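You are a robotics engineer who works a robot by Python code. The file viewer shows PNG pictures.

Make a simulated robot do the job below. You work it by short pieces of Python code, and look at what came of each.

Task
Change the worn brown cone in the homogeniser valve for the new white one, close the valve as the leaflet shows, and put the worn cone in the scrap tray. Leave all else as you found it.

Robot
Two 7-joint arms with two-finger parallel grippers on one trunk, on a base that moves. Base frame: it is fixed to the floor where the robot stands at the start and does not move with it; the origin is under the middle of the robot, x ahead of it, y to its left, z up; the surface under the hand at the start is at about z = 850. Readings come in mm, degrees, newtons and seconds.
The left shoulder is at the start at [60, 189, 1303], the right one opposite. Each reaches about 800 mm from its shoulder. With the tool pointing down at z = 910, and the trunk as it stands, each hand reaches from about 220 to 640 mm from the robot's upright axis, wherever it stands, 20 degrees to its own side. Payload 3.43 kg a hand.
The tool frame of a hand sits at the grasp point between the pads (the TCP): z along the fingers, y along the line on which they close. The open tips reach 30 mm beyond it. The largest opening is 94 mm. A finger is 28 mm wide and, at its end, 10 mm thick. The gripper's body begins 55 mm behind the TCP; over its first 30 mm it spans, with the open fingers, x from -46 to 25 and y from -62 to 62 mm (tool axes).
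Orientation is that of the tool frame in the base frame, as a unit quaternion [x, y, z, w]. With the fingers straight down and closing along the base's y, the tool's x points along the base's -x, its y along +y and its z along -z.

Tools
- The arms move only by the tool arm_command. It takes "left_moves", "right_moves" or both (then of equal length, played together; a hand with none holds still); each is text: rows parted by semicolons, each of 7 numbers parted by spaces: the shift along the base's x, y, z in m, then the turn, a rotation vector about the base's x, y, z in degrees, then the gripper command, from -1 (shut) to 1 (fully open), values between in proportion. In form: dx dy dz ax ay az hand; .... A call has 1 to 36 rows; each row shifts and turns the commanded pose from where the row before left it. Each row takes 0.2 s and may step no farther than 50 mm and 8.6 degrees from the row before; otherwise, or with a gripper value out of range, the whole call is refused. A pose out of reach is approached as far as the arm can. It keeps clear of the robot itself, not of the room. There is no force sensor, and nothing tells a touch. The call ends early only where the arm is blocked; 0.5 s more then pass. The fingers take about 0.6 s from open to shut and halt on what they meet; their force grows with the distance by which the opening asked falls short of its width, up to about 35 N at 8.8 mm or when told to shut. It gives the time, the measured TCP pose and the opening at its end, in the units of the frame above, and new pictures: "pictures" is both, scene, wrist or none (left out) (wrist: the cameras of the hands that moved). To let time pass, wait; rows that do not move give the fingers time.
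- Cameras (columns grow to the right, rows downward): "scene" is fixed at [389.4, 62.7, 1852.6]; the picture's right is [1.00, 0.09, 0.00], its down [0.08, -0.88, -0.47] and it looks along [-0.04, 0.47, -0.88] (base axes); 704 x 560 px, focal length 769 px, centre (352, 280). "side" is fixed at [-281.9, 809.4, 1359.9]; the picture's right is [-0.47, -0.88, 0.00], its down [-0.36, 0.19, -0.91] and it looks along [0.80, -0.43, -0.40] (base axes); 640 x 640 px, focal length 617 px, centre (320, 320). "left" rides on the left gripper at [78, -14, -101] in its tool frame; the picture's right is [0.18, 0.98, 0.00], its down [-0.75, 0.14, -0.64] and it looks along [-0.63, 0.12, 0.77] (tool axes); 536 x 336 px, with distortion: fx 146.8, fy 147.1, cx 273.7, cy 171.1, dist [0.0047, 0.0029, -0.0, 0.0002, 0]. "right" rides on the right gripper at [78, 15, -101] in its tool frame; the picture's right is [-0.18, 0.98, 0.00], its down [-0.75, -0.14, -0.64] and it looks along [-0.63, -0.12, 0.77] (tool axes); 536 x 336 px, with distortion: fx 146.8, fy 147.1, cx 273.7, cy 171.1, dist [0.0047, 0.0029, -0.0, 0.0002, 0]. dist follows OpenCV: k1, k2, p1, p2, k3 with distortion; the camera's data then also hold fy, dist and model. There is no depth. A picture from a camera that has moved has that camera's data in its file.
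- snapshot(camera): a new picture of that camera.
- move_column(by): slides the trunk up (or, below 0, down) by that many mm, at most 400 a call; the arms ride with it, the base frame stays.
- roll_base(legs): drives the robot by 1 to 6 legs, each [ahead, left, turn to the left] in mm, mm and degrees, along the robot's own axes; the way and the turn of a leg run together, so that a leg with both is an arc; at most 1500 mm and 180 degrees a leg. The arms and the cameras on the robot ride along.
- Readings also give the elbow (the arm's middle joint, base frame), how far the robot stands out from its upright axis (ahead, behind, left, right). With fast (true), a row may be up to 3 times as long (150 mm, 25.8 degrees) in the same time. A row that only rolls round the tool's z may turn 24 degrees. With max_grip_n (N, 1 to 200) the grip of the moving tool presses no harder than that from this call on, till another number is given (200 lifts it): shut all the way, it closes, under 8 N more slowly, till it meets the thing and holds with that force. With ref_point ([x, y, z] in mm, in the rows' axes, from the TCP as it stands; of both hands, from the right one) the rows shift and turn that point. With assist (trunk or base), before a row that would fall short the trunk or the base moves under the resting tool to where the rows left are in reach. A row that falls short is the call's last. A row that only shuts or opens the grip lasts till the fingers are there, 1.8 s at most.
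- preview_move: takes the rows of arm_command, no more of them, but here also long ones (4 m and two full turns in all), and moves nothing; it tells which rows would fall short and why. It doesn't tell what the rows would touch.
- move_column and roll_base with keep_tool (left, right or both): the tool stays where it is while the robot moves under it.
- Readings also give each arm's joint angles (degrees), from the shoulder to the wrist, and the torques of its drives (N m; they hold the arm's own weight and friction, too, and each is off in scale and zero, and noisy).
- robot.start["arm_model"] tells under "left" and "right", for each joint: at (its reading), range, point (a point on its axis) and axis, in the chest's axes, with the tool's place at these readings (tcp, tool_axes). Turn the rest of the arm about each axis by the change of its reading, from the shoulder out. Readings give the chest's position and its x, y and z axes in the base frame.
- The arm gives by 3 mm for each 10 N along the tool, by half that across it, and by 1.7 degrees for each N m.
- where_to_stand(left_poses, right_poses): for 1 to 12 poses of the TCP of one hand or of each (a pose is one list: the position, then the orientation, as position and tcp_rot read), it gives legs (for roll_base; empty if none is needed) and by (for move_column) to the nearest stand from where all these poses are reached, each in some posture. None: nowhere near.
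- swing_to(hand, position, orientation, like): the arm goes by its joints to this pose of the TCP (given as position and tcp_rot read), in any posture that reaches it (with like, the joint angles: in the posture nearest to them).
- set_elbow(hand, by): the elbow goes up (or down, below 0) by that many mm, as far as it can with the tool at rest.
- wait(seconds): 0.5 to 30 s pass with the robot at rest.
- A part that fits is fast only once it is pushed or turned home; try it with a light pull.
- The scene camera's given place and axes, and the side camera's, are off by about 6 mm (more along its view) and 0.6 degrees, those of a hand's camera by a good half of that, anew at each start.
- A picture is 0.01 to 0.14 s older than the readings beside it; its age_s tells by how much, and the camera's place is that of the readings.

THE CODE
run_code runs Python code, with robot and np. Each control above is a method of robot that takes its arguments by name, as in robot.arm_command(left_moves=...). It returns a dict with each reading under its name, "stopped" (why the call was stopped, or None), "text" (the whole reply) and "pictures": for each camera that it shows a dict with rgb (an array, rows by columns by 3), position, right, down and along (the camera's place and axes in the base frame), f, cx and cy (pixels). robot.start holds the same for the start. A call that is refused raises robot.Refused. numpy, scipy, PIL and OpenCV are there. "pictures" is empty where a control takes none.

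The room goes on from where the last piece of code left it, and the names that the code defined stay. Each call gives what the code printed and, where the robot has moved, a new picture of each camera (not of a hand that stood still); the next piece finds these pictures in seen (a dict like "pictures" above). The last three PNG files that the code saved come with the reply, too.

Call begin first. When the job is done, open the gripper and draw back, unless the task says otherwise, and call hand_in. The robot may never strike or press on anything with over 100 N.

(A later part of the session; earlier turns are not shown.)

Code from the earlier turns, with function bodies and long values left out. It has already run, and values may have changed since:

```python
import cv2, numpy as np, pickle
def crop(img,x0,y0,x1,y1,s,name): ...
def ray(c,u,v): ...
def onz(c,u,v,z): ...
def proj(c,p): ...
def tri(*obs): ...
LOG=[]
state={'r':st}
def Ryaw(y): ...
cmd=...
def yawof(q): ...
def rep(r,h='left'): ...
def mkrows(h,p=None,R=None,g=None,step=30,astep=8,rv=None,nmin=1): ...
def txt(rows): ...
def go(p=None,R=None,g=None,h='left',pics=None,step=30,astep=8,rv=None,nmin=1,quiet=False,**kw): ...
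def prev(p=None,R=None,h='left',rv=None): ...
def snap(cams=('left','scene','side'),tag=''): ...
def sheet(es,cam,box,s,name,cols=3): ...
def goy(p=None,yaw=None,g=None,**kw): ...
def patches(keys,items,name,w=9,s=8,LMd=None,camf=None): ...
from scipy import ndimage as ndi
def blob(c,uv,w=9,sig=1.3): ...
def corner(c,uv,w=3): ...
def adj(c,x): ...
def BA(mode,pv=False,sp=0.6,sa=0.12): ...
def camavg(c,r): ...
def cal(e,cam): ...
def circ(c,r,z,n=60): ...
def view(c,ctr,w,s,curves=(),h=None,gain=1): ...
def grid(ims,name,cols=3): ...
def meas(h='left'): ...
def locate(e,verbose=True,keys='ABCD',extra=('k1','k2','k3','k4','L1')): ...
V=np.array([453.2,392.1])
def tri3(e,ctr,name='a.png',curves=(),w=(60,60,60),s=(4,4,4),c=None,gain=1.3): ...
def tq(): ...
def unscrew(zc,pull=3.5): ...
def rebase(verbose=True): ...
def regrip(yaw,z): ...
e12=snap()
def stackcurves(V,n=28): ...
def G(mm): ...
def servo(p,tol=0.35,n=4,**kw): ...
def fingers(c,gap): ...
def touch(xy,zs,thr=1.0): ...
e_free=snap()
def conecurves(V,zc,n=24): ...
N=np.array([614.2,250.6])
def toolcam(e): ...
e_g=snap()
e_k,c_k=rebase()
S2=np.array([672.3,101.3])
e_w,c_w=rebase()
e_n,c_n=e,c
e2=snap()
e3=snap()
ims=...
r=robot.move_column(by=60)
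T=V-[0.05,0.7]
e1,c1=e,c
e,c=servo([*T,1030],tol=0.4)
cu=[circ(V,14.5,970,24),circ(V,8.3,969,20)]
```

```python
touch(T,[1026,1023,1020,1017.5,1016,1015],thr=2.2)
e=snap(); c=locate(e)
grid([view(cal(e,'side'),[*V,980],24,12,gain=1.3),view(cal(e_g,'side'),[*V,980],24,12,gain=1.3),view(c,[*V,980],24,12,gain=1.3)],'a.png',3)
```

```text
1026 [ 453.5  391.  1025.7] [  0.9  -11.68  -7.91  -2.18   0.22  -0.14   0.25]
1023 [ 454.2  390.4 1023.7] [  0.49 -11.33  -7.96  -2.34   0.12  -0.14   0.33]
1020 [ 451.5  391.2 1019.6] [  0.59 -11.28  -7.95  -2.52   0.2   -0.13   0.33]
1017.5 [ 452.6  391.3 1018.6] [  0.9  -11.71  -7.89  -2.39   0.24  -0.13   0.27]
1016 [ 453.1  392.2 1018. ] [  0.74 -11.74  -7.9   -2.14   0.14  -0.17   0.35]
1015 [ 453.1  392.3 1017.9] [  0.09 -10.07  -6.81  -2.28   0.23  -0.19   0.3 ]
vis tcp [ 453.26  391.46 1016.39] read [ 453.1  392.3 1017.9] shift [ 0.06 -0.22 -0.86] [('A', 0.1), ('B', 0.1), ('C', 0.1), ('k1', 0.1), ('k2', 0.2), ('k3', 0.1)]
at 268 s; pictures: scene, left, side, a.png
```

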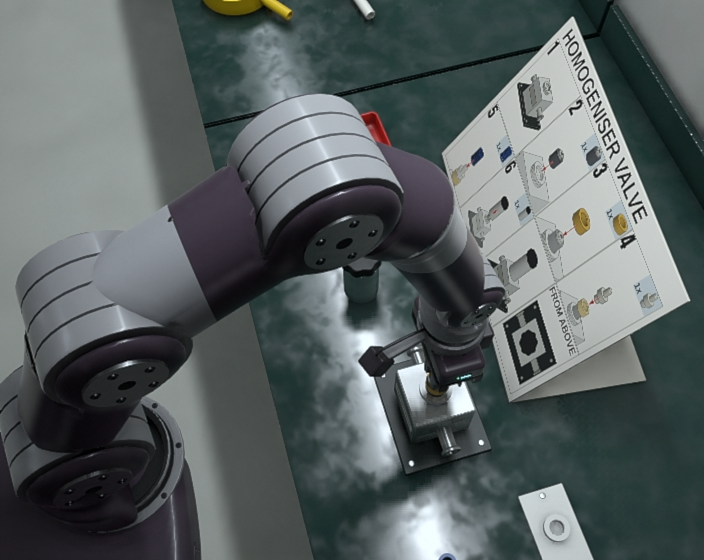

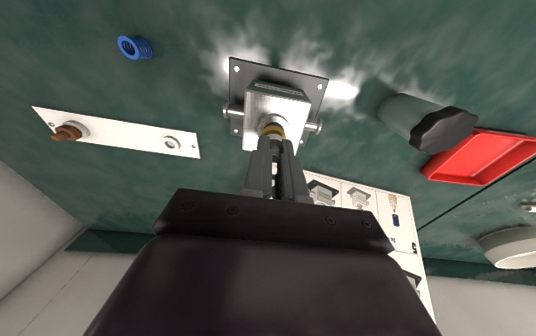

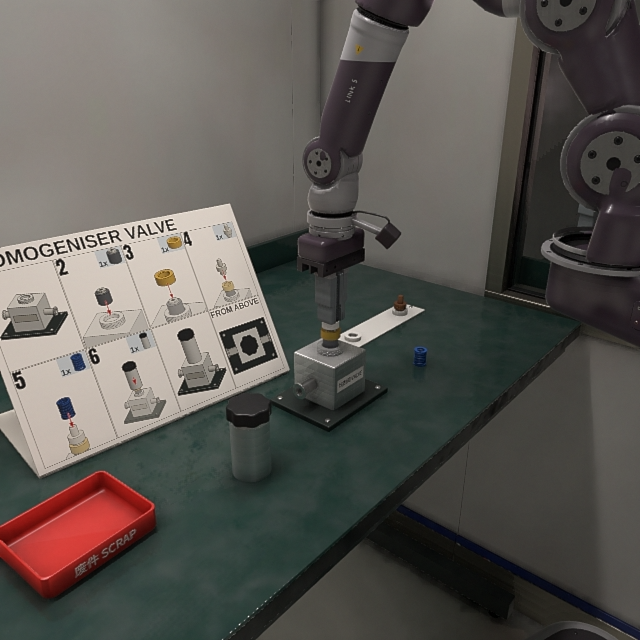

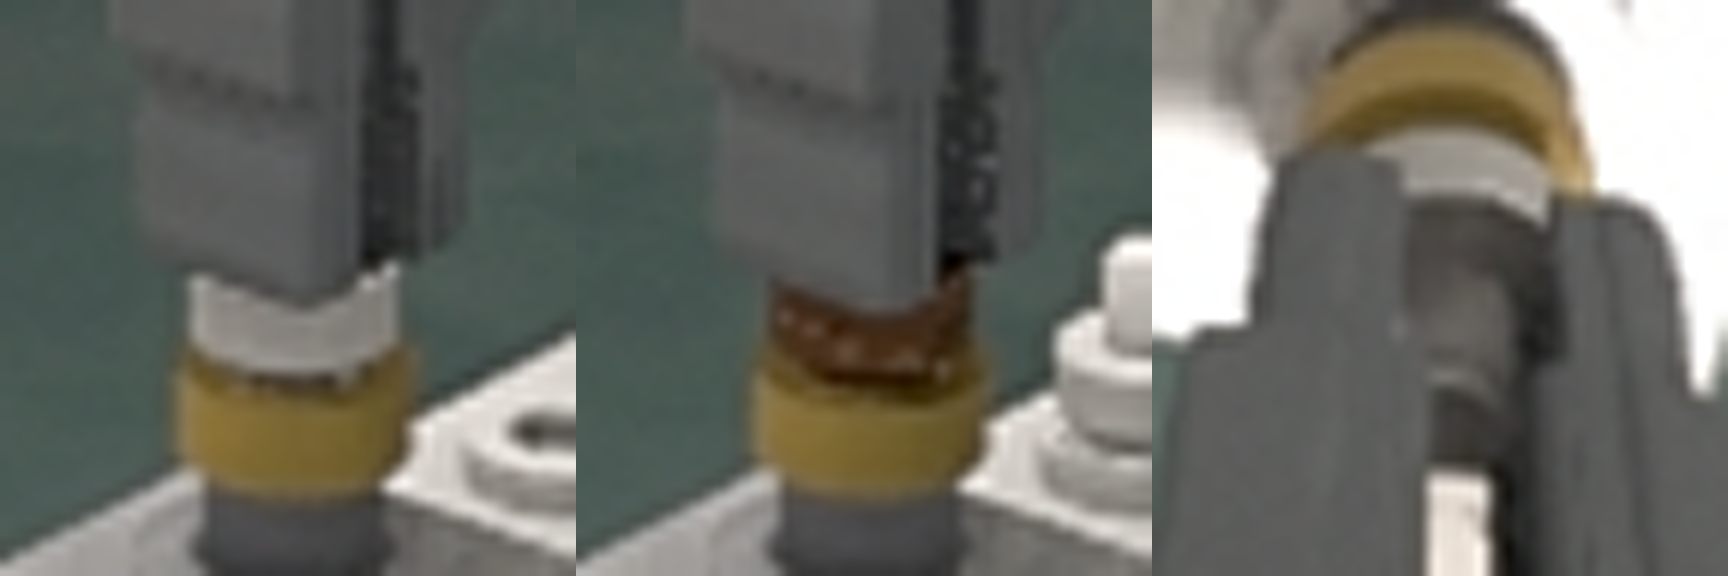

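```python
touch(T,[1013.5,1015.6],thr=10)
goy(g=G(18),quiet=True); goy(g=G(40)); goy([*V,1045],step=8); e,c=rebase(); e_nc,c_nc=e,c
goy([*V,1075]); e2,c2=rebase()
cu=conecurves(V,984.5)
grid([view(cal(e2,'side'),[*V,980],24,12,cu,gain=1.2),view(cal(e_free,'side'),[*V,980],24,12,cu,gain=1.3),view(c,[*V,980],24,12,cu,gain=1.2),view(cal(e2,'scene'),[*V,980],24,12,cu,gain=1.2)],'a.png',2)
```

```text
1013.5 [ 453.1  392.2 1017.9] [ 0.3  -9.   -6.25 -1.9   0.19 -0.1   0.32]
1015.6 [ 453.1  392.1 1017.9] [  0.38 -10.77  -7.19  -1.62   0.3    0.06   0.3 ]
t 270.3 pos [ 452.6  392.  1016.8] ypr [20.73  0.13 -0.09] gap 39.9 j [ 28.8  25.5  30.8 102.2   0.2  21.5  -8.3] stop None
t 271.6 pos [ 452.1  390.8 1044.3] ypr [20.73  0.13 -0.09] gap 39.9 j [ 29.   21.6  29.  103.9   0.2  25.4  -8.5] stop None
vis tcp [ 452.33  391.3  1043.97] read [ 452.1  390.8 1044.3] shift [0.36 1.13 0.41] [('A', 0.2), ('B', 0.1), ('C', 0.2), ('D', 0.5), ('k1', 0.2), ('k2', 0.0), ('k3', 0.1), ('L1', 0.1)]
t 272.4 pos [ 453.2  392.8 1077.5] ypr [20.73  0.02 -0.11] gap 39.9 j [ 29.1  17.9  26.7 104.9   0.2  30.4  -8.5] stop None
vis tcp [ 453.17  392.99 1075.98] read [ 453.2  392.8 1077.5] shift [-0.11  0.58 -0.65] [('A', 0.4), ('B', 0.0), ('C', 0.3), ('D', 0.1), ('k1', 0.3), ('k2', 0.1), ('k3', 0.1), ('L1', 0.0)]
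at 272 s; pictures: scene, left, side, a.png
```

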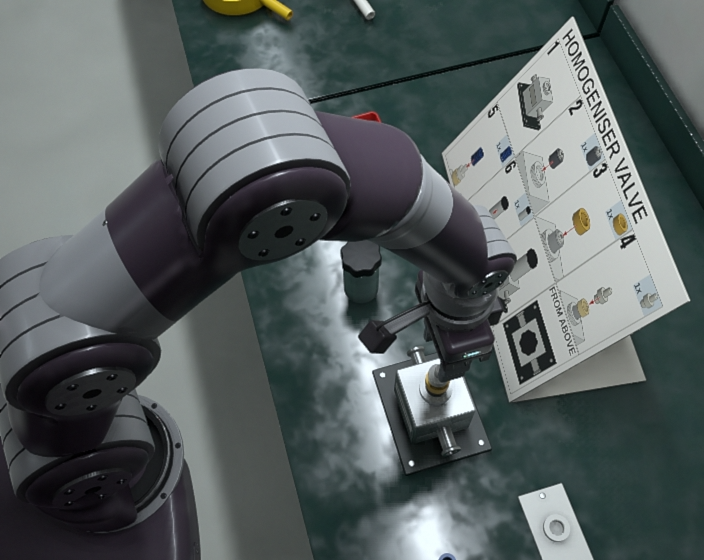

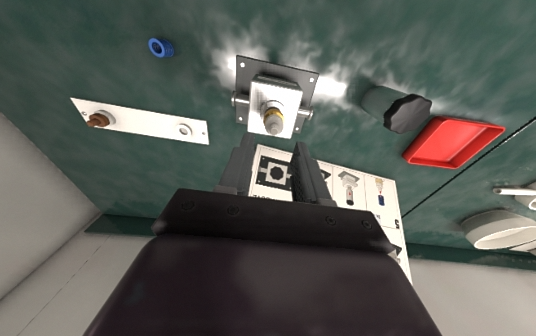

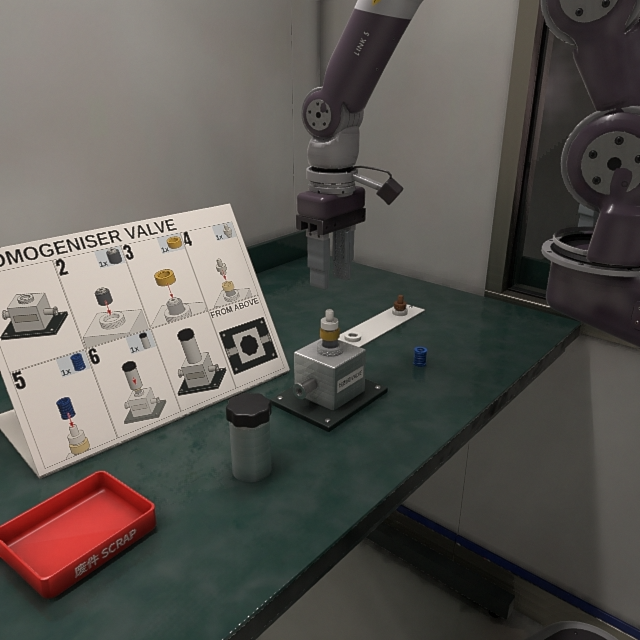

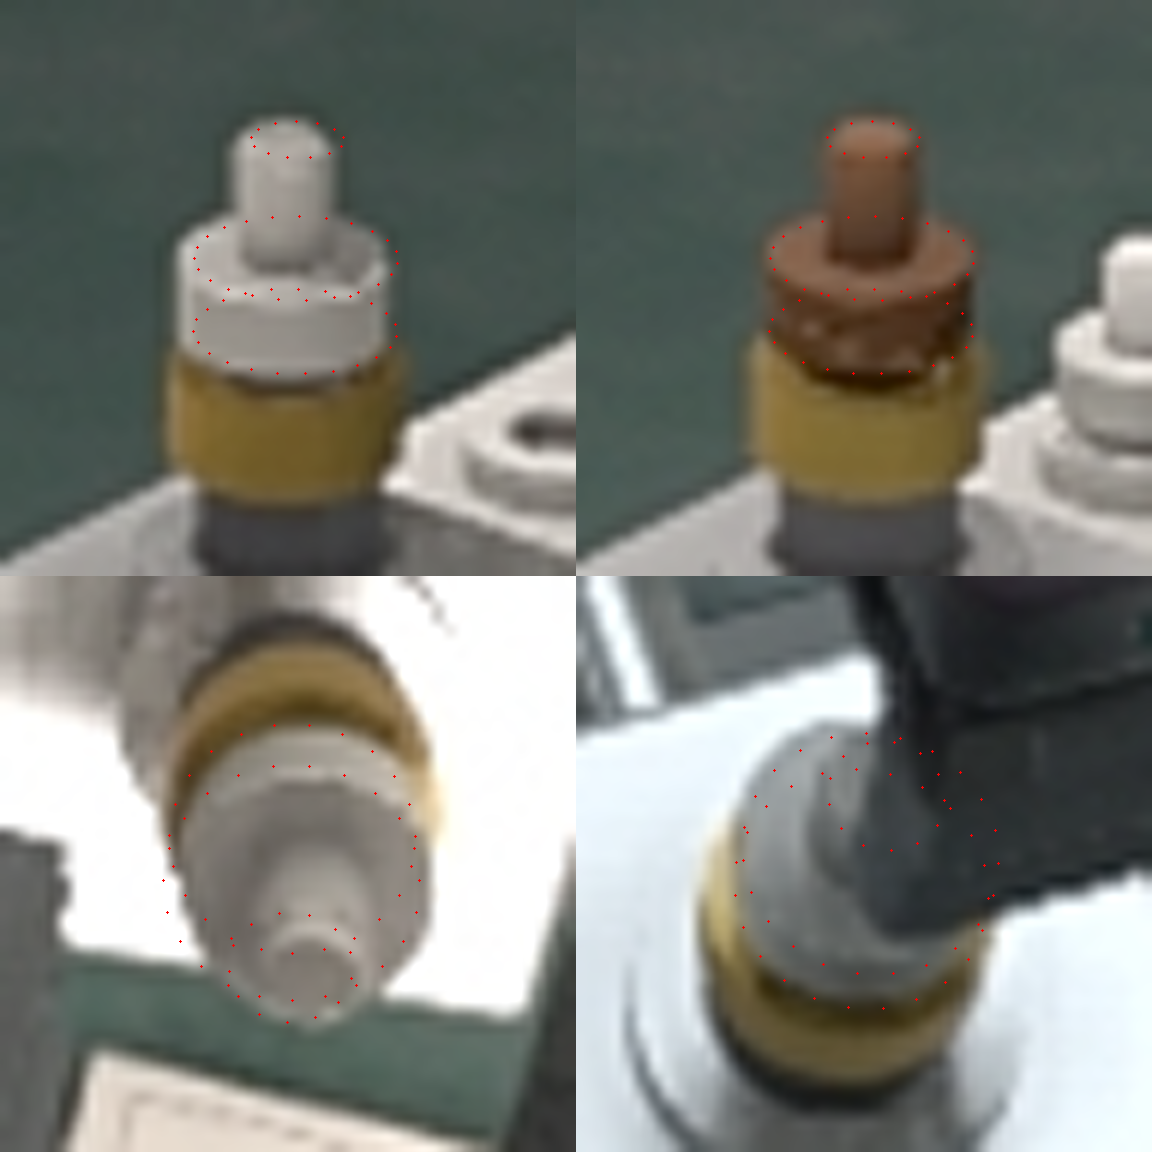

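```python
EV=[]
goy([*V,1045],110.5); e,c=rebase(); EV.append(c)
goy([*V,1045],-69.5); e,c=rebase(); EV.append(c)
goy([*V,1075],20.5); goy([390,470,1100]); e_v=snap()
EV+= [c_nc,cal(e_v,'scene'),cal(e_v,'side')]
def fitcirc(cams,circles,x0,rng=3,stp=0.1):
    # maximise radial gradient magnitude along projected circles
    gs=[]
    for c in cams:
        g=ndi.gaussian_filter(c['rgb'].astype(float),(0.6,0.6,0)); gs.append(g)
    best=None; M={}
    for dx in np.arange(-rng,rng+1e-6,stp*2):
        for dy in np.arange(-rng,rng+1e-6,stp*2):
            s=0
            for c,g in zip(cams,gs):
                for r,z in circles:
                    a=proj(c,circ(x0+[dx,dy],r-0.7,z,48)); b=proj(c,circ(x0+[dx,dy],r+0.7,z,48))
                    d=np.stack([ndi.map_coordinates(g[...,k],[a[:,1],a[:,0]],order=1)-ndi.map_coordinates(g[...,k],[b[:,1],b[:,0]],order=1) for k in range(3)])
                    s+=np.sqrt(np.linalg.norm(d,axis=0)).mean()
            if best is None or s>best[0]: best=(s,dx,dy)
    return x0+best[1:]
ST=V+[0.4,1.2]
grid([view(c,[*V,988],24,11,conecurves(ST,984.5)[:2],gain=1.0) for c in EV],'a.png',3)
```

```text
t 275.3 pos [ 455.   391.6 1044.3] ypr [110.68  -0.12   0.22] gap 39.9 j [ 28.7  21.8  29.2 103.2  -0.3  26.   82.2] stop None
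vis tcp [ 453.6   391.72 1044.61] read [ 455.   391.6 1044.3] shift [-0.11 -0.22  1.26] [('B', 0.1), ('C', 0.4), ('L1', 0.0)]
t 280.2 pos [ 453.1  391.  1045.6] ypr [-69.8   -0.23  -0.12] gap 39.9 j [ 28.9  21.   30.  103.    0.4  25.9 -99.1] stop None
vis tcp [ 452.19  390.67 1044.86] read [ 453.1  391.  1045.6] shift [-0.68 -0.3   0.24] [('A', 0.1), ('D', 0.1), ('L1', 0.3)]
t 283.1 pos [ 454.9  393.2 1075.4] ypr [20.51  0.02 -0.11] gap 39.9 j [ 29.   17.6  27.9 103.9   0.4  30.7  -8.9] stop None
t 285.0 pos [ 390.8  469.  1100.7] ypr [20.51  0.06 -0.34] gap 39.9 j [ 45.3  14.2  26.3 105.2   0.4  34.4 -25.2] stop None
at 285 s; pictures: scene, left, side, a.png
```

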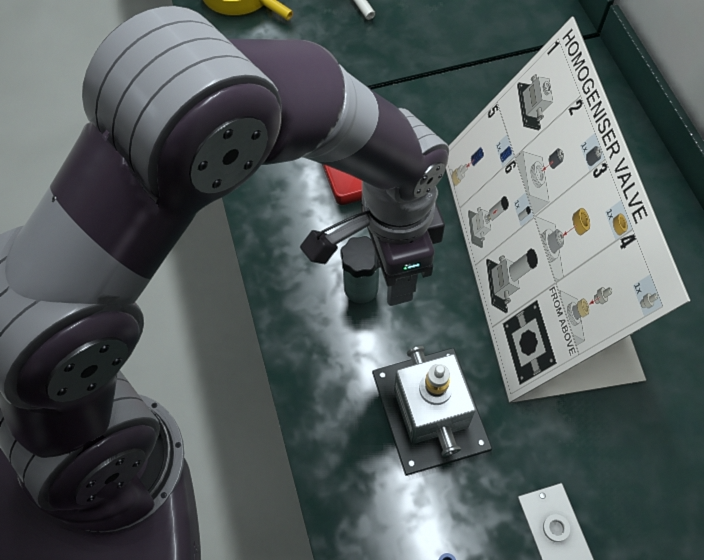

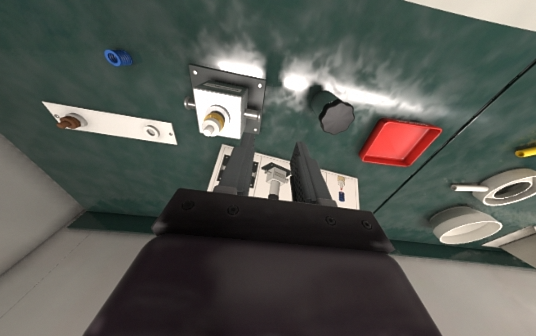

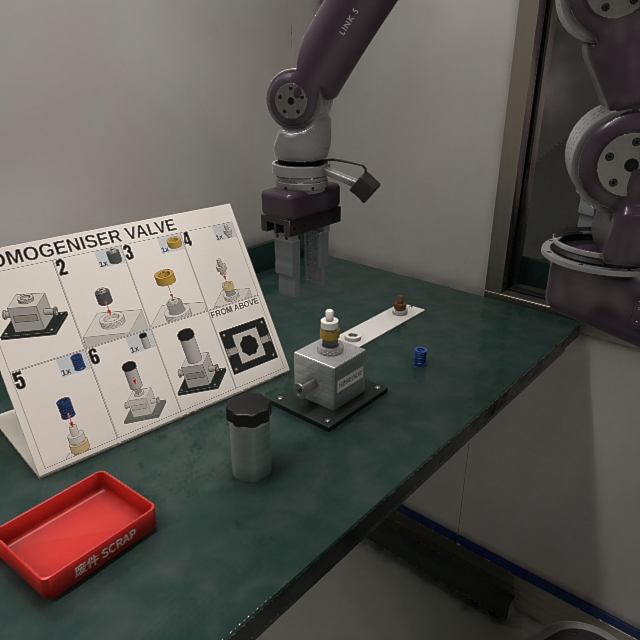

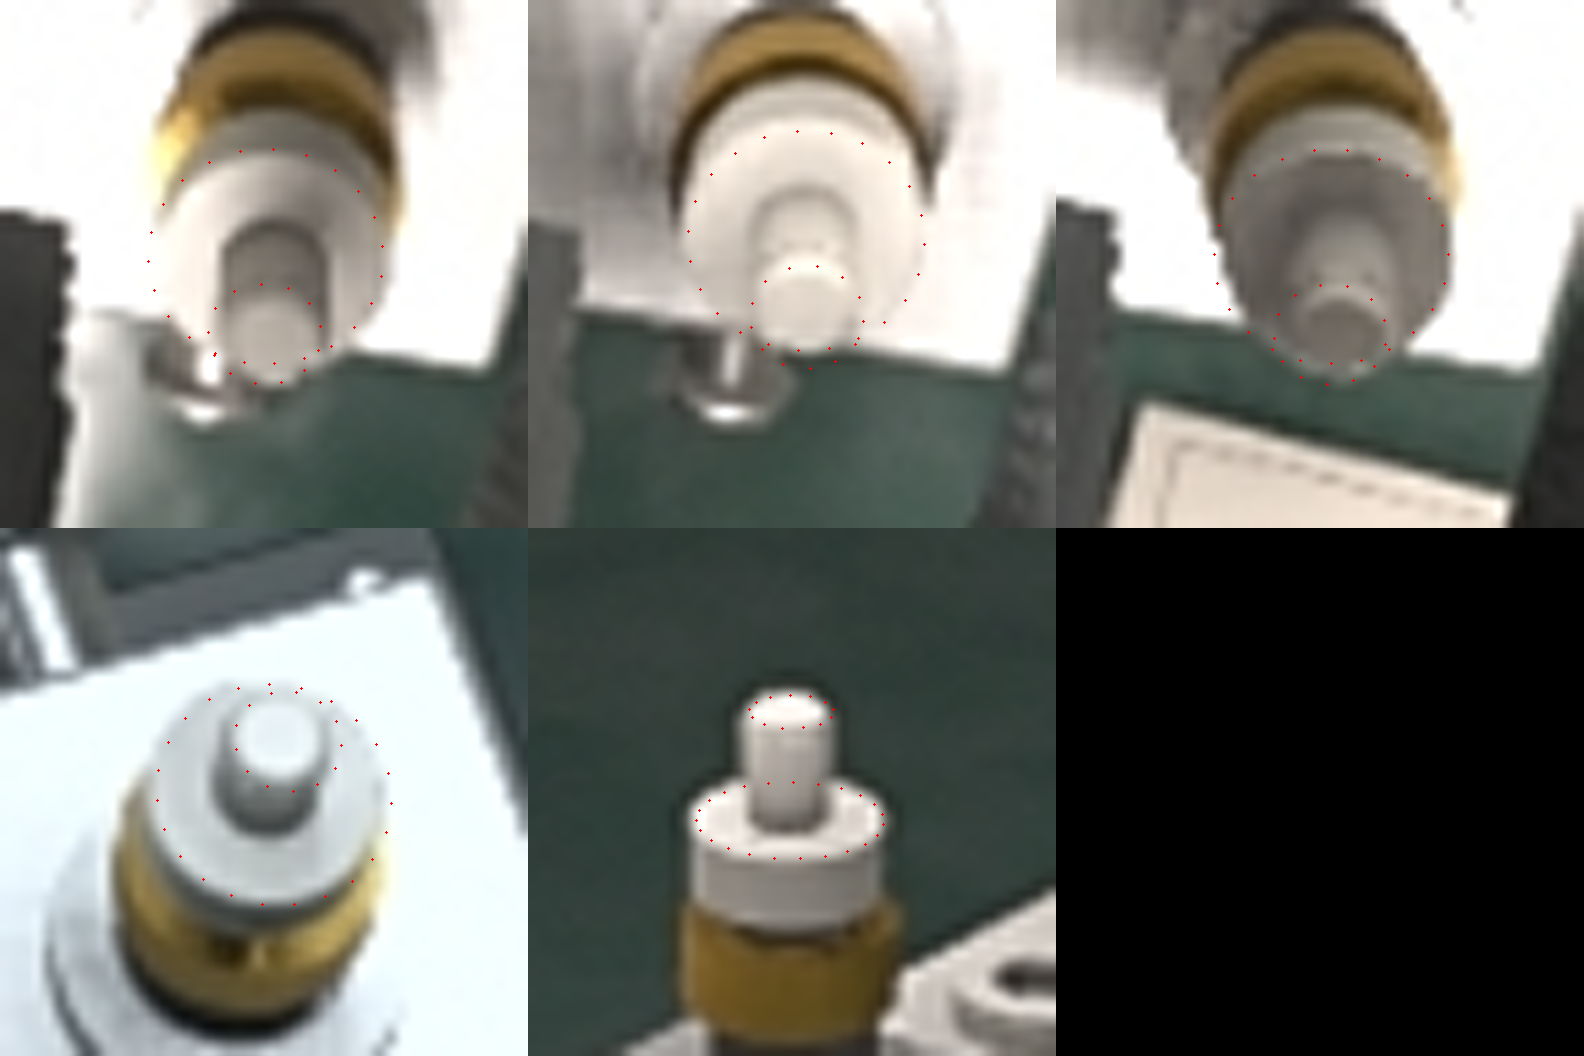

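```python
def edges(e,rows):
    im=e['side']['rgb'].astype(float); out=[]
    for v in rows:
        row=im[v,314:346]; g=np.linalg.norm(np.diff(row,axis=0),axis=1)
        def pk(a,b):
            i=a+g[a:b].argmax(); w=g[i-1:i+2]**2; return 314+i+.5+(w*[-1,0,1]).sum()/w.sum()
        out.append((pk(2,14),pk(18,29)))
    return np.array(out)
rows=list(range(311,347))
a=edges(e_free,rows); b=edges(e_v,rows); d=edges(e12,rows)
for v,x,y,z in zip(rows,a,b,d): print(v,x,y,'d',(y-x),' orig',z-x)
grid([view(cal(e,'side'),[*V,965],26,11,gain=1.3) for e in (e12,e_free,e_v)]+[view(cal(e,'scene'),[*V,965],26,11) for e in (LOG[LOG.index(e12)+1] if False else e12,e_k,e_v)],'a.png',3)
```

```text
311 [326.55 332.79] [325.1  332.72] d [-1.45 -0.07]  orig [-3.22  4.69]
312 [325.88 332.84] [324.9  333.23] d [-0.98  0.4 ]  orig [-2.7   4.43]
313 [326.42 334.33] [324.99 333.18] d [-1.43 -1.14]  orig [-0.02  3.08]
314 [326.43 334.34] [325.01 333.18] d [-1.42 -1.16]  orig [-0.94  3.12]
315 [326.39 334.4 ] [325.04 333.13] d [-1.35 -1.27]  orig [-3.12  2.76]
316 [326.34 334.42] [325.16 332.71] d [-1.18 -1.71]  orig [0.15 3.06]
317 [326.49 334.31] [323.31 334.85] d [-3.18  0.54]  orig [-3.01  3.15]
318 [326.43 334.19] [321.34 336.86] d [-5.1   2.67]  orig [-3.9   3.39]
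319 [326.3  333.89] [320.43 337.58] d [-5.87  3.68]  orig [-4.06  4.59]
320 [326.34 333.52] [320.35 337.72] d [-6.   4.2]  orig [-3.62  4.89]
321 [322.08 337.73] [320.39 337.62] d [-1.69 -0.11]  orig [-0.63  0.8 ]
322 [323.41 338.16] [320.65 337.07] d [-2.76 -1.09]  orig [-1.86  0.3 ]
323 [322.08 338.48] [320.4  335.13] d [-1.68 -3.35]  orig [0.07 0.08]
324 [322.15 338.49] [320.44 337.66] d [-1.71 -0.83]  orig [-0.36  0.01]
325 [323.35 338.49] [320.44 337.56] d [-2.91 -0.93]  orig [-0.1   0.02]
326 [324.92 338.37] [320.43 337.55] d [-4.49 -0.82]  orig [ 1.58 -0.04]
327 [321.22 338.26] [320.41 337.76] d [-0.8 -0.5]  orig [0.89 0.15]
328 [322.41 337.84] [319.67 336.51] d [-2.74 -1.33]  orig [ 0.21 -3.68]
329 [323.9  335.63] [319.52 334.49] d [-4.38 -1.14]  orig [-0.1   0.13]
330 [324.69 335.6 ] [319.55 334.86] d [-5.14 -0.74]  orig [0.05 0.5 ]
331 [320.18 333.23] [319.56 336.78] d [-0.62  3.55]  orig [0.19 0.06]
332 [320.21 343.2 ] [319.53 343.2 ] d [-0.68  0.01]  orig [0.06 0.02]
333 [320.2  341.43] [319.52 341.47] d [-0.68  0.04]  orig [0.03 0.01]
334 [320.21 339.62] [319.48 339.51] d [-0.73 -0.12]  orig [ 0.02 -0.02]
335 [320.22 339.52] [319.52 339.21] d [-0.7 -0.3]  orig [0.04 0.  ]
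336 [319.9  339.51] [319.56 339.17] d [-0.33 -0.34]  orig [ 0.   -0.02]
337 [320.5 339.4] [319.53 338.74] d [-0.96 -0.66]  orig [ 0.03 -0.03]
338 [320.34 338.39] [319.59 337.84] d [-0.75 -0.55]  orig [-0.41 -0.02]
339 [322.27 337.52] [321.75 337.5 ] d [-0.52 -0.02]  orig [-0.03 -0.01]
340 [322.39 337.54] [321.89 337.47] d [-0.5  -0.06]  orig [-0.01  0.1 ]
341 [322.41 337.49] [321.88 337.48] d [-0.53 -0.  ]  orig [-0.01  5.01]
342 [322.29 337.48] [321.81 337.49] d [-0.48  0.  ]  orig [0.01 0.02]
343 [321.66 337.98] [321.6  337.96] d [-0.06 -0.02]  orig [0.11 0.23]
344 [321.29 338.51] [321.34 338.53] d [0.05 0.02]  orig [0.01 0.18]
345 [321.56 337.99] [321.63 338.39] d [0.07 0.4 ]  orig [ 0.02 -0.16]
346 [322.48 337.46] [322.35 337.41] d [-0.13 -0.05]  orig [-0.09  0.01]
at 285 s; pictures: a.png
```

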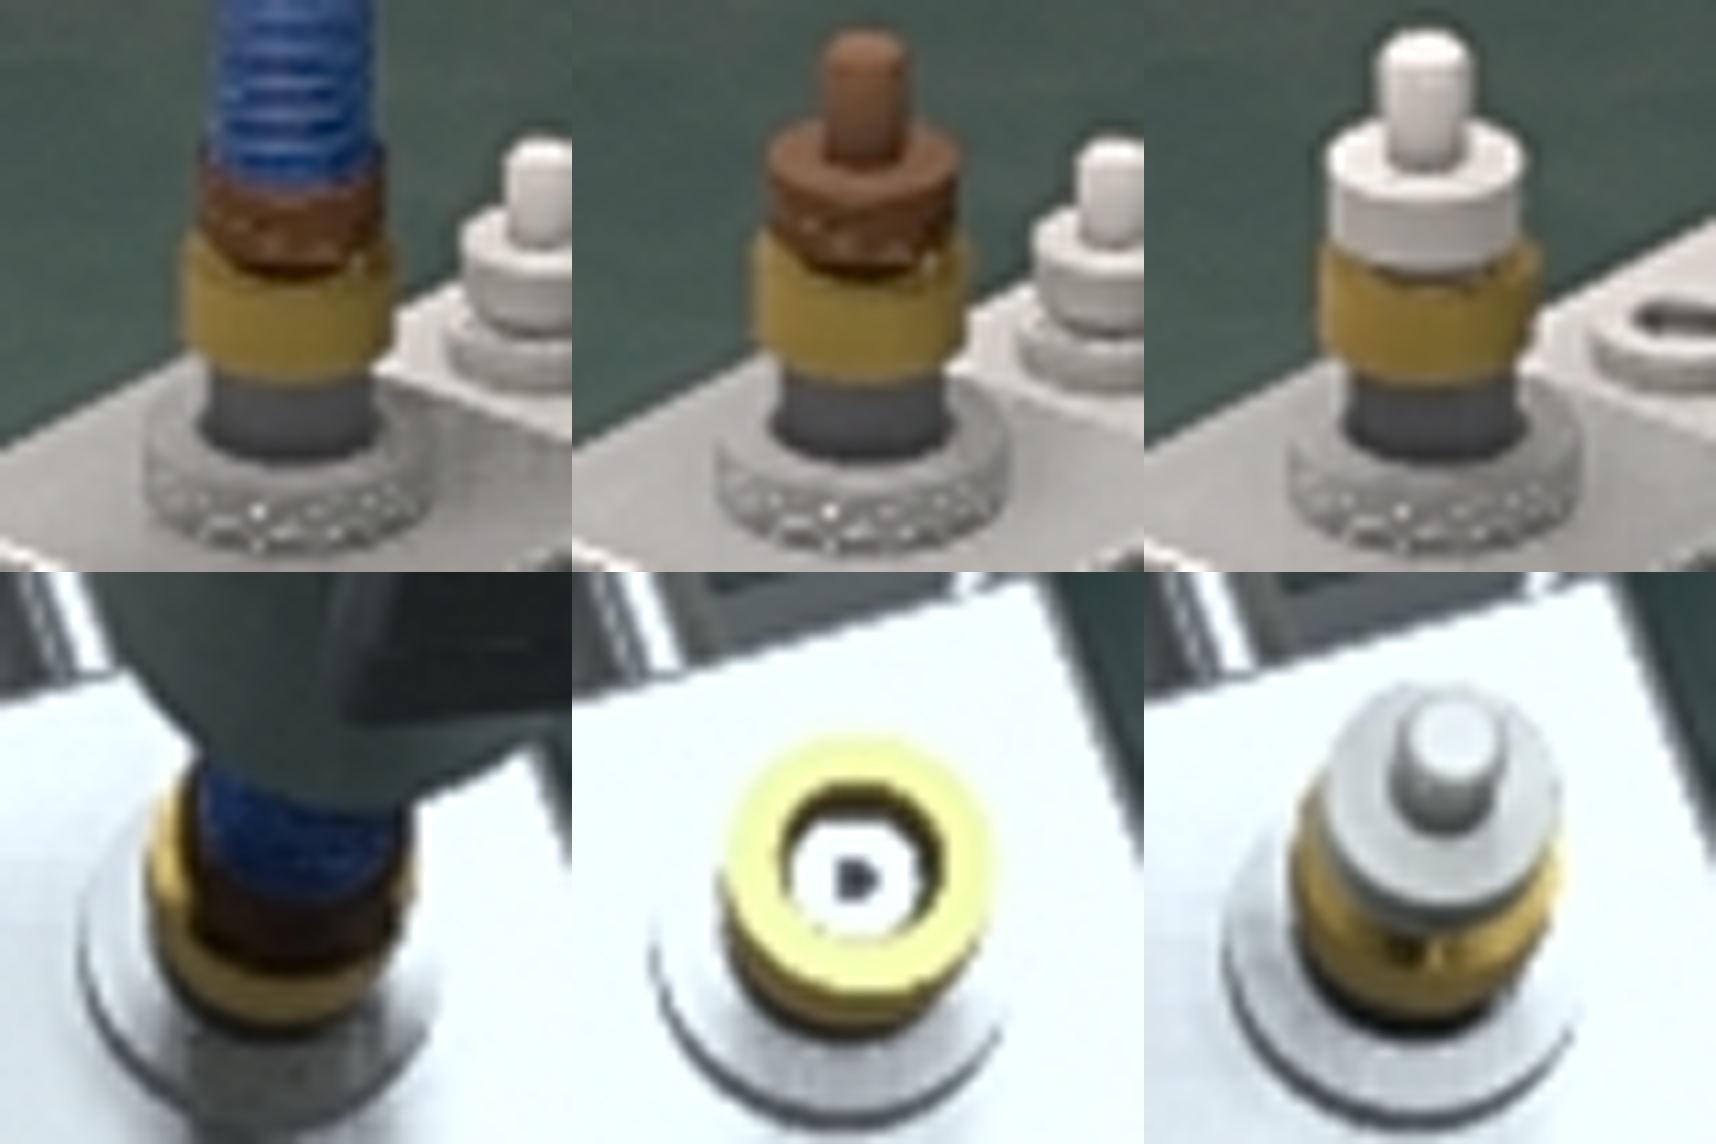

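```python
goy([*V,1075]); goy([*V,1045],step=12); goy(g=G(26),quiet=True)
T=V+[0.15,-0.5]
goy([*T,1020.5],step=6); e,c=servo([*T,1020.5],tol=0.3)
goy(g=-1,max_grip_n=6); e1=snap(); c=locate(e1)
goy(g=G(15),quiet=True); goy(g=G(30)); goy([*V,1048],step=8); e2,c2=rebase()
goy([*V,1075]); goy([390,470,1100]); e_v2=snap()
b2=edges(e_v2,rows)
for v,x,y,z in list(zip(rows,a,b,b2))[2::3]: print(v,x,'d',(y-x),' now',z-x)
cu=conecurves(V,984.5)[:2]
grid([view(cal(e_v2,'side'),[*V,975],24,11,cu),view(cal(e_v2,'scene'),[*V,975],24,11,cu),view(c2,[*V,985],24,11,cu)],'a.png',3)
```

```text
t 286.4 pos [ 454.3  392.3 1073.9] ypr [20.51  0.06 -0.34] gap 39.9 j [ 28.9  17.5  28.1 103.8   0.3  30.7  -8.7] stop None
t 287.4 pos [ 454.6  392.3 1044.8] ypr [20.51  0.17 -0.32] gap 39.9 j [ 28.8  21.2  30.2 102.4   0.5  26.3  -8.9] stop None
t 289.5 pos [ 455.8  391.2 1020.6] ypr [20.39  0.27 -0.19] gap 25.5 j [ 28.7  24.4  31.8 100.8   0.6  23.2  -8.9] stop None
  servo err [-1.9   0.37 -1.06] read [ 2.45 -0.4   0.1 ]
  servo err [-0.31 -0.04  0.68] read [-0.85  0.2  -1.5 ]
  servo err [-0.06 -0.36  0.52] read [-0.05  0.6  -1.  ]
  servo err [ 0.88 -0.31 -0.32] read [-1.85  0.2  -0.5 ]
t 292.5 pos [ 451.4  391.6 1019.8] ypr [20.51  0.15 -0.21] gap 10.9 j [ 28.9  24.   32.1 101.4   0.1  22.5  -8.6] stop None
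vis tcp [ 452.73  391.43 1020.31] read [ 451.4  391.6 1019.8] shift [0.84 0.42 0.56] [('A', 0.1), ('B', 0.1), ('C', 0.1), ('D', 0.7), ('k1', 0.2), ('k2', 0.0), ('k3', 0.1), ('k4', 2.6)]
t 293.7 pos [ 451.2  391.8 1019.7] ypr [20.51 -0.18 -0.27] gap 29.8 j [ 29.1  23.9  32.2 101.6   0.7  22.   -9.3] stop None
t 294.9 pos [ 452.8  391.4 1047.3] ypr [20.51 -0.18 -0.27] gap 29.8 j [ 28.9  20.3  30.4 103.1   0.6  26.   -9. ] stop None
vis tcp [ 453.39  390.91 1047.97] read [ 452.8  391.4 1047.3] shift [0.85 0.43 0.28] [('A', 0.4), ('B', 0.1), ('C', 0.1), ('D', 0.1), ('k1', 0.1), ('k2', 0.2), ('k3', 0.1), ('L1', 3.1)]
t 295.7 pos [ 452.4  392.3 1074.8] ypr [20.51 -0.18 -0.27] gap 29.8 j [ 29.1  17.   28.4 104.1   0.5  30.1  -9.1] stop None
t 296.9 pos [ 387.9  471.7 1099.3] ypr [20.51 -0.39 -0.42] gap 29.8 j [ 45.8  13.7  26.8 105.3   0.9  33.9 -26.1] stop None
313 [326.42 334.33] d [-1.43 -1.14]  now [-0.94 -0.67]
316 [326.34 334.42] d [-1.18 -1.71]  now [-0.9  -0.94]
319 [326.3  333.89] d [-5.87  3.68]  now [-5.42  4.54]
322 [323.41 338.16] d [-2.76 -1.09]  now [-2.67 -0.73]
325 [323.35 338.49] d [-2.91 -0.93]  now [-2.85  0.01]
328 [322.41 337.84] d [-2.74 -1.33]  now [-2.93 -0.59]
331 [320.18 333.23] d [-0.62  3.55]  now [-0.68  0.08]
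334 [320.21 339.62] d [-0.73 -0.12]  now [-0.69 -0.12]
337 [320.5 339.4] d [-0.96 -0.66]  now [-0.96 -0.67]
340 [322.39 337.54] d [-0.5  -0.06]  now [-0.53 -0.06]
343 [321.66 337.98] d [-0.06 -0.02]  now [-0.06 -0.03]
346 [322.48 337.46] d [-0.13 -0.05]  now [-0.09 -0.01]
at 297 s; pictures: scene, left, side, a.png
```

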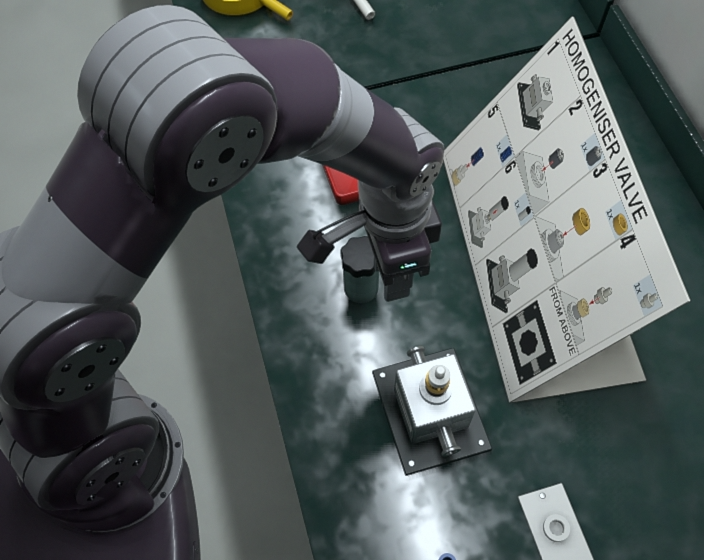

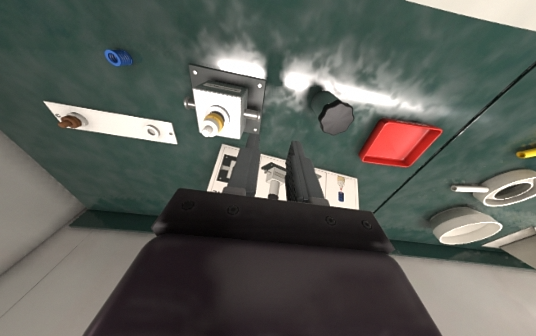

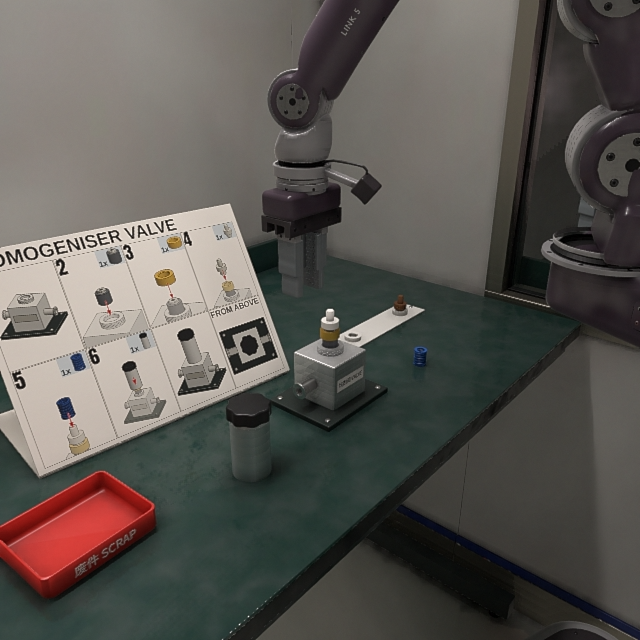

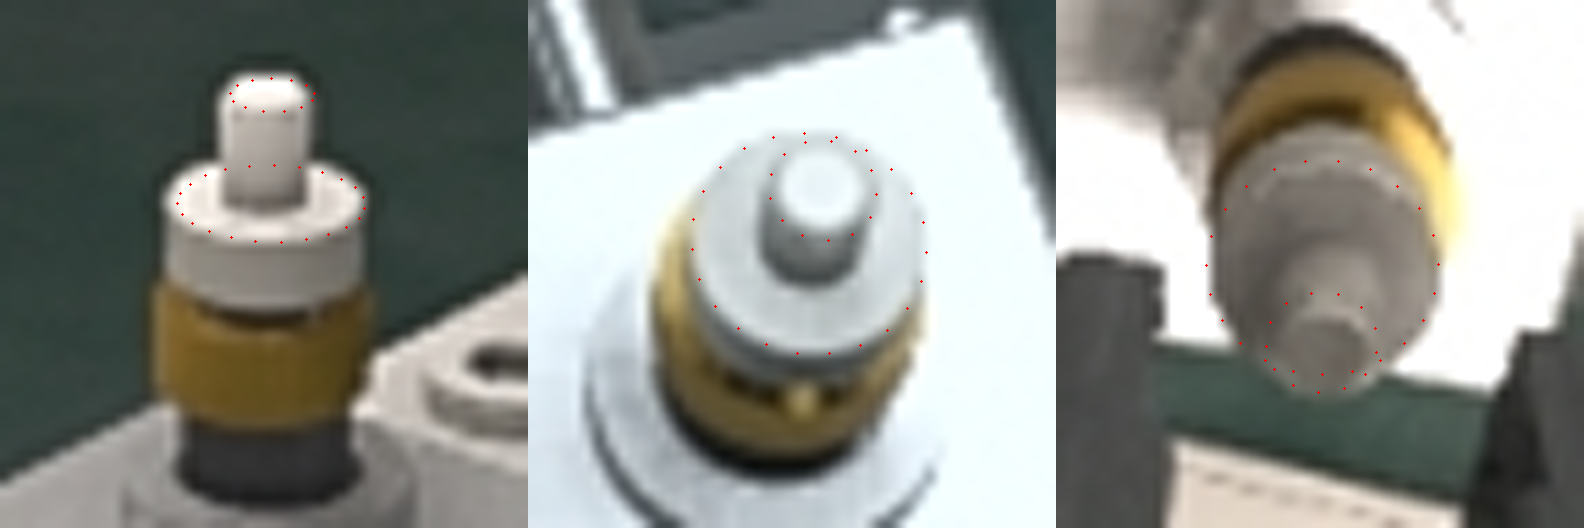

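```python
ST=V+[0.3,0.5]
SP=np.array([478.7,196.])
goy([*SP,1080],g=G(42)); goy([*SP,935],step=25); e,c=rebase(); e1,c1=e,c
def darkcentre(c,p,w=7):
    uv=proj(c,p); u,v=np.round(uv).astype(int); im=c['rgb'].astype(float)
    q=cv2.resize(im[v-10:v+11,u-10:u+11,2],None,fx=8,fy=8,interpolation=cv2.INTER_CUBIC)
    yy,xx=np.mgrid[:168,:168]; rr=np.hypot(xx-83.5,yy-83.5)/8
    lo=np.percentile(q[rr<3],30); hi=np.percentile(q[(rr>5.3)&(rr<7)],60)
    m=q<(lo+hi)/2; lab,n=ndi.label(m); m=ndi.binary_fill_holes(lab==lab[84,84]); cy,cx=ndi.center_of_mass(m)
    return np.array([u-10+(cx+.5)/8-.5,v-10+(cy+.5)/8-.5]),np.sqrt(m.sum()/np.pi)/8
uv,r_=darkcentre(c,[*SP,880]); print(uv,r_,onz(c,*uv,880))
cu=[circ(SP,6.5,880,20),circ(SP,10.7,880,24),circ(SP,10.7,850,24)]
grid([view(c,[*SP,870],24,11,cu,gain=1.6),view(cal(e_v2,'side'),[*SP,865],24,11,cu,gain=1.6),view(cal(e_v2,'scene'),[*SP,865],24,11,cu,gain=1.6)],'a.png',3)
```

```text
t 300.0 pos [ 480.7  197.2 1079.7] ypr [20.39 -0.23 -0.04] gap 42.1 j [ -4.2  13.7  29.5 107.3   0.   29.1  24.6] stop None
t 301.7 pos [479.6 197.1 934.4] ypr [20.39 -0.23 -0.04] gap 42.1 j [-4.2 35.3 38.  97.   0.   9.4 24.6] stop None
vis tcp [480.02 196.7  932.69] read [479.6 197.1 934.4] shift [ 1.   -0.12 -1.43] [('A', 0.1), ('B', 0.4), ('k3', 0.0)]
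[272.03 136.79] 5.490440869365528 [477.8  194.72 880.  ]
at 302 s; pictures: scene, left, side, a.png
```

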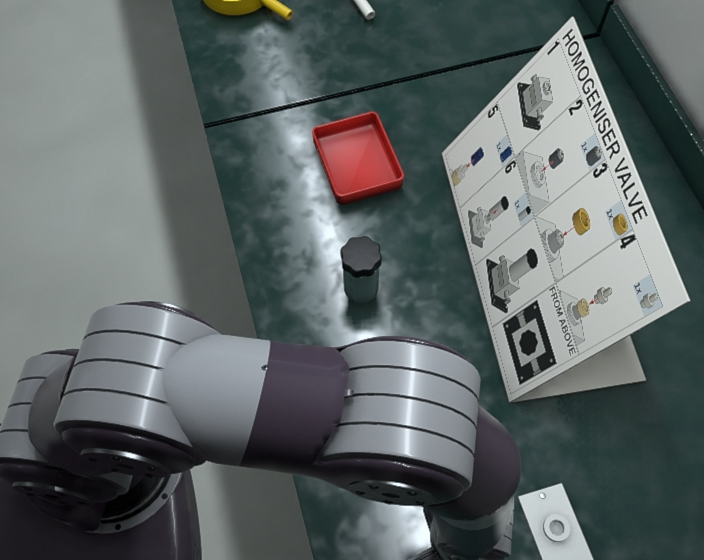

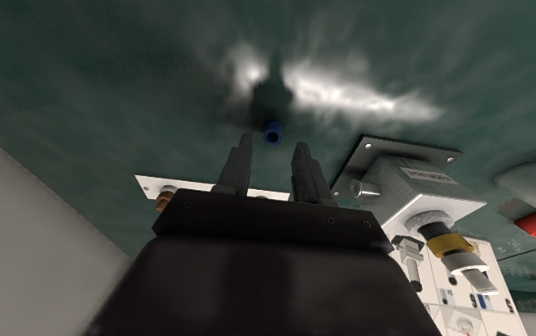

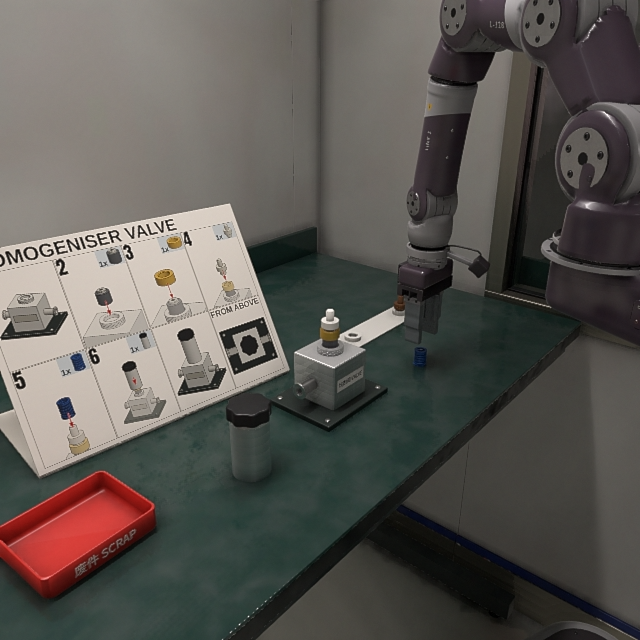

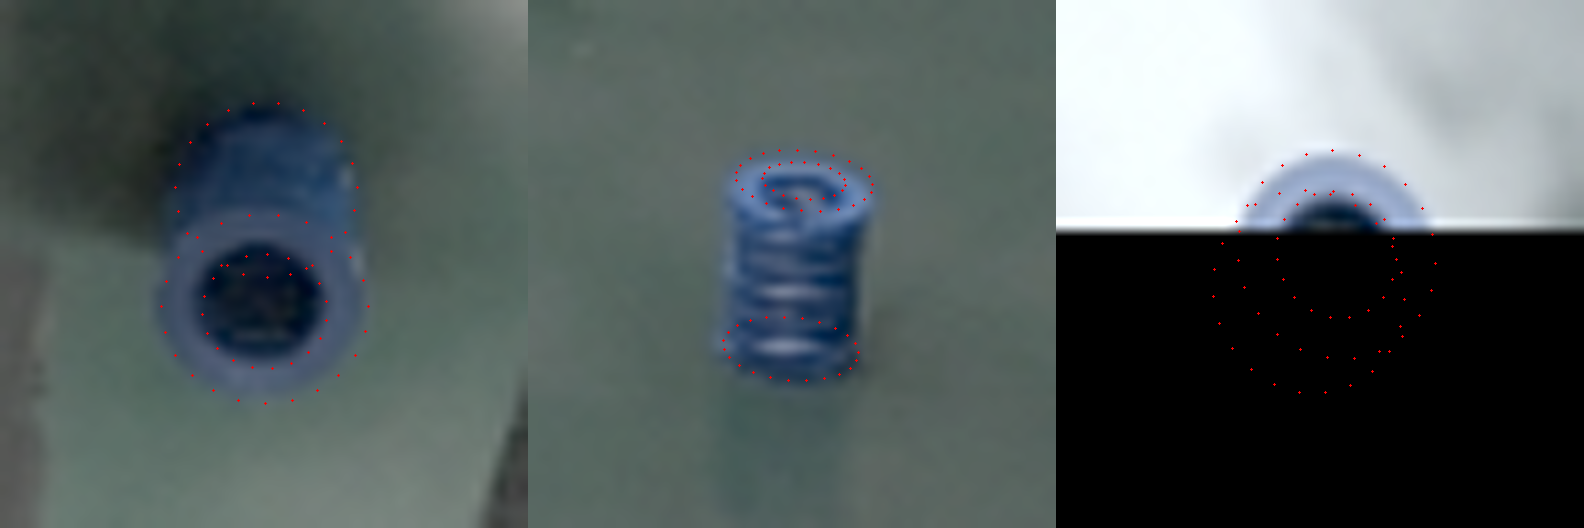

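```python
SP=onz(c1,*uv,878)[:2]; print(SP)
T=SP+[0.26,-0.7]
goy([*T,900],step=10); e,c=rebase(); 
goy([*T,887.5],step=5); e=snap(); c=locate(e); e2=e
ims=[view(toolcam(e2),[0,0,20],24,11,[circ([0,0.75],6.5,9.5,24),circ([0,0.75],10.7,9.5,30),circ([0,0.75],10.7,37.5,30)],gain=1.8)]
grid(ims+[view(cal(e2,'side'),[*SP,875],24,11,gain=1.6)],'a.png',2)
```

```text
[478.68 195.22]
t 302.9 pos [478.7 196.1 900.6] ypr [20.39 -0.09 -0.13] gap 42.1 j [-4.5 41.  39.2 93.  -0.1  6.5 25. ] stop None
vis tcp [479.2  194.68 900.73] read [478.7 196.1 900.6] shift [ 0.77 -0.96  0.41] [('A', 0.1), ('B', 0.8)]
t 303.7 pos [477.2 195.6 888.8] ypr [20.39 -0.23 -0.04] gap 42.1 j [-4.6 43.2 39.6 91.5 -0.1  5.5 25.1] stop None
vis tcp [478.61 193.53 888.88] read [477.2 195.6 888.8] shift [ 0.87 -1.28  0.15] [('A', 0.9), ('B', 0.1)]
at 304 s; pictures: scene, left, side, a.png
```

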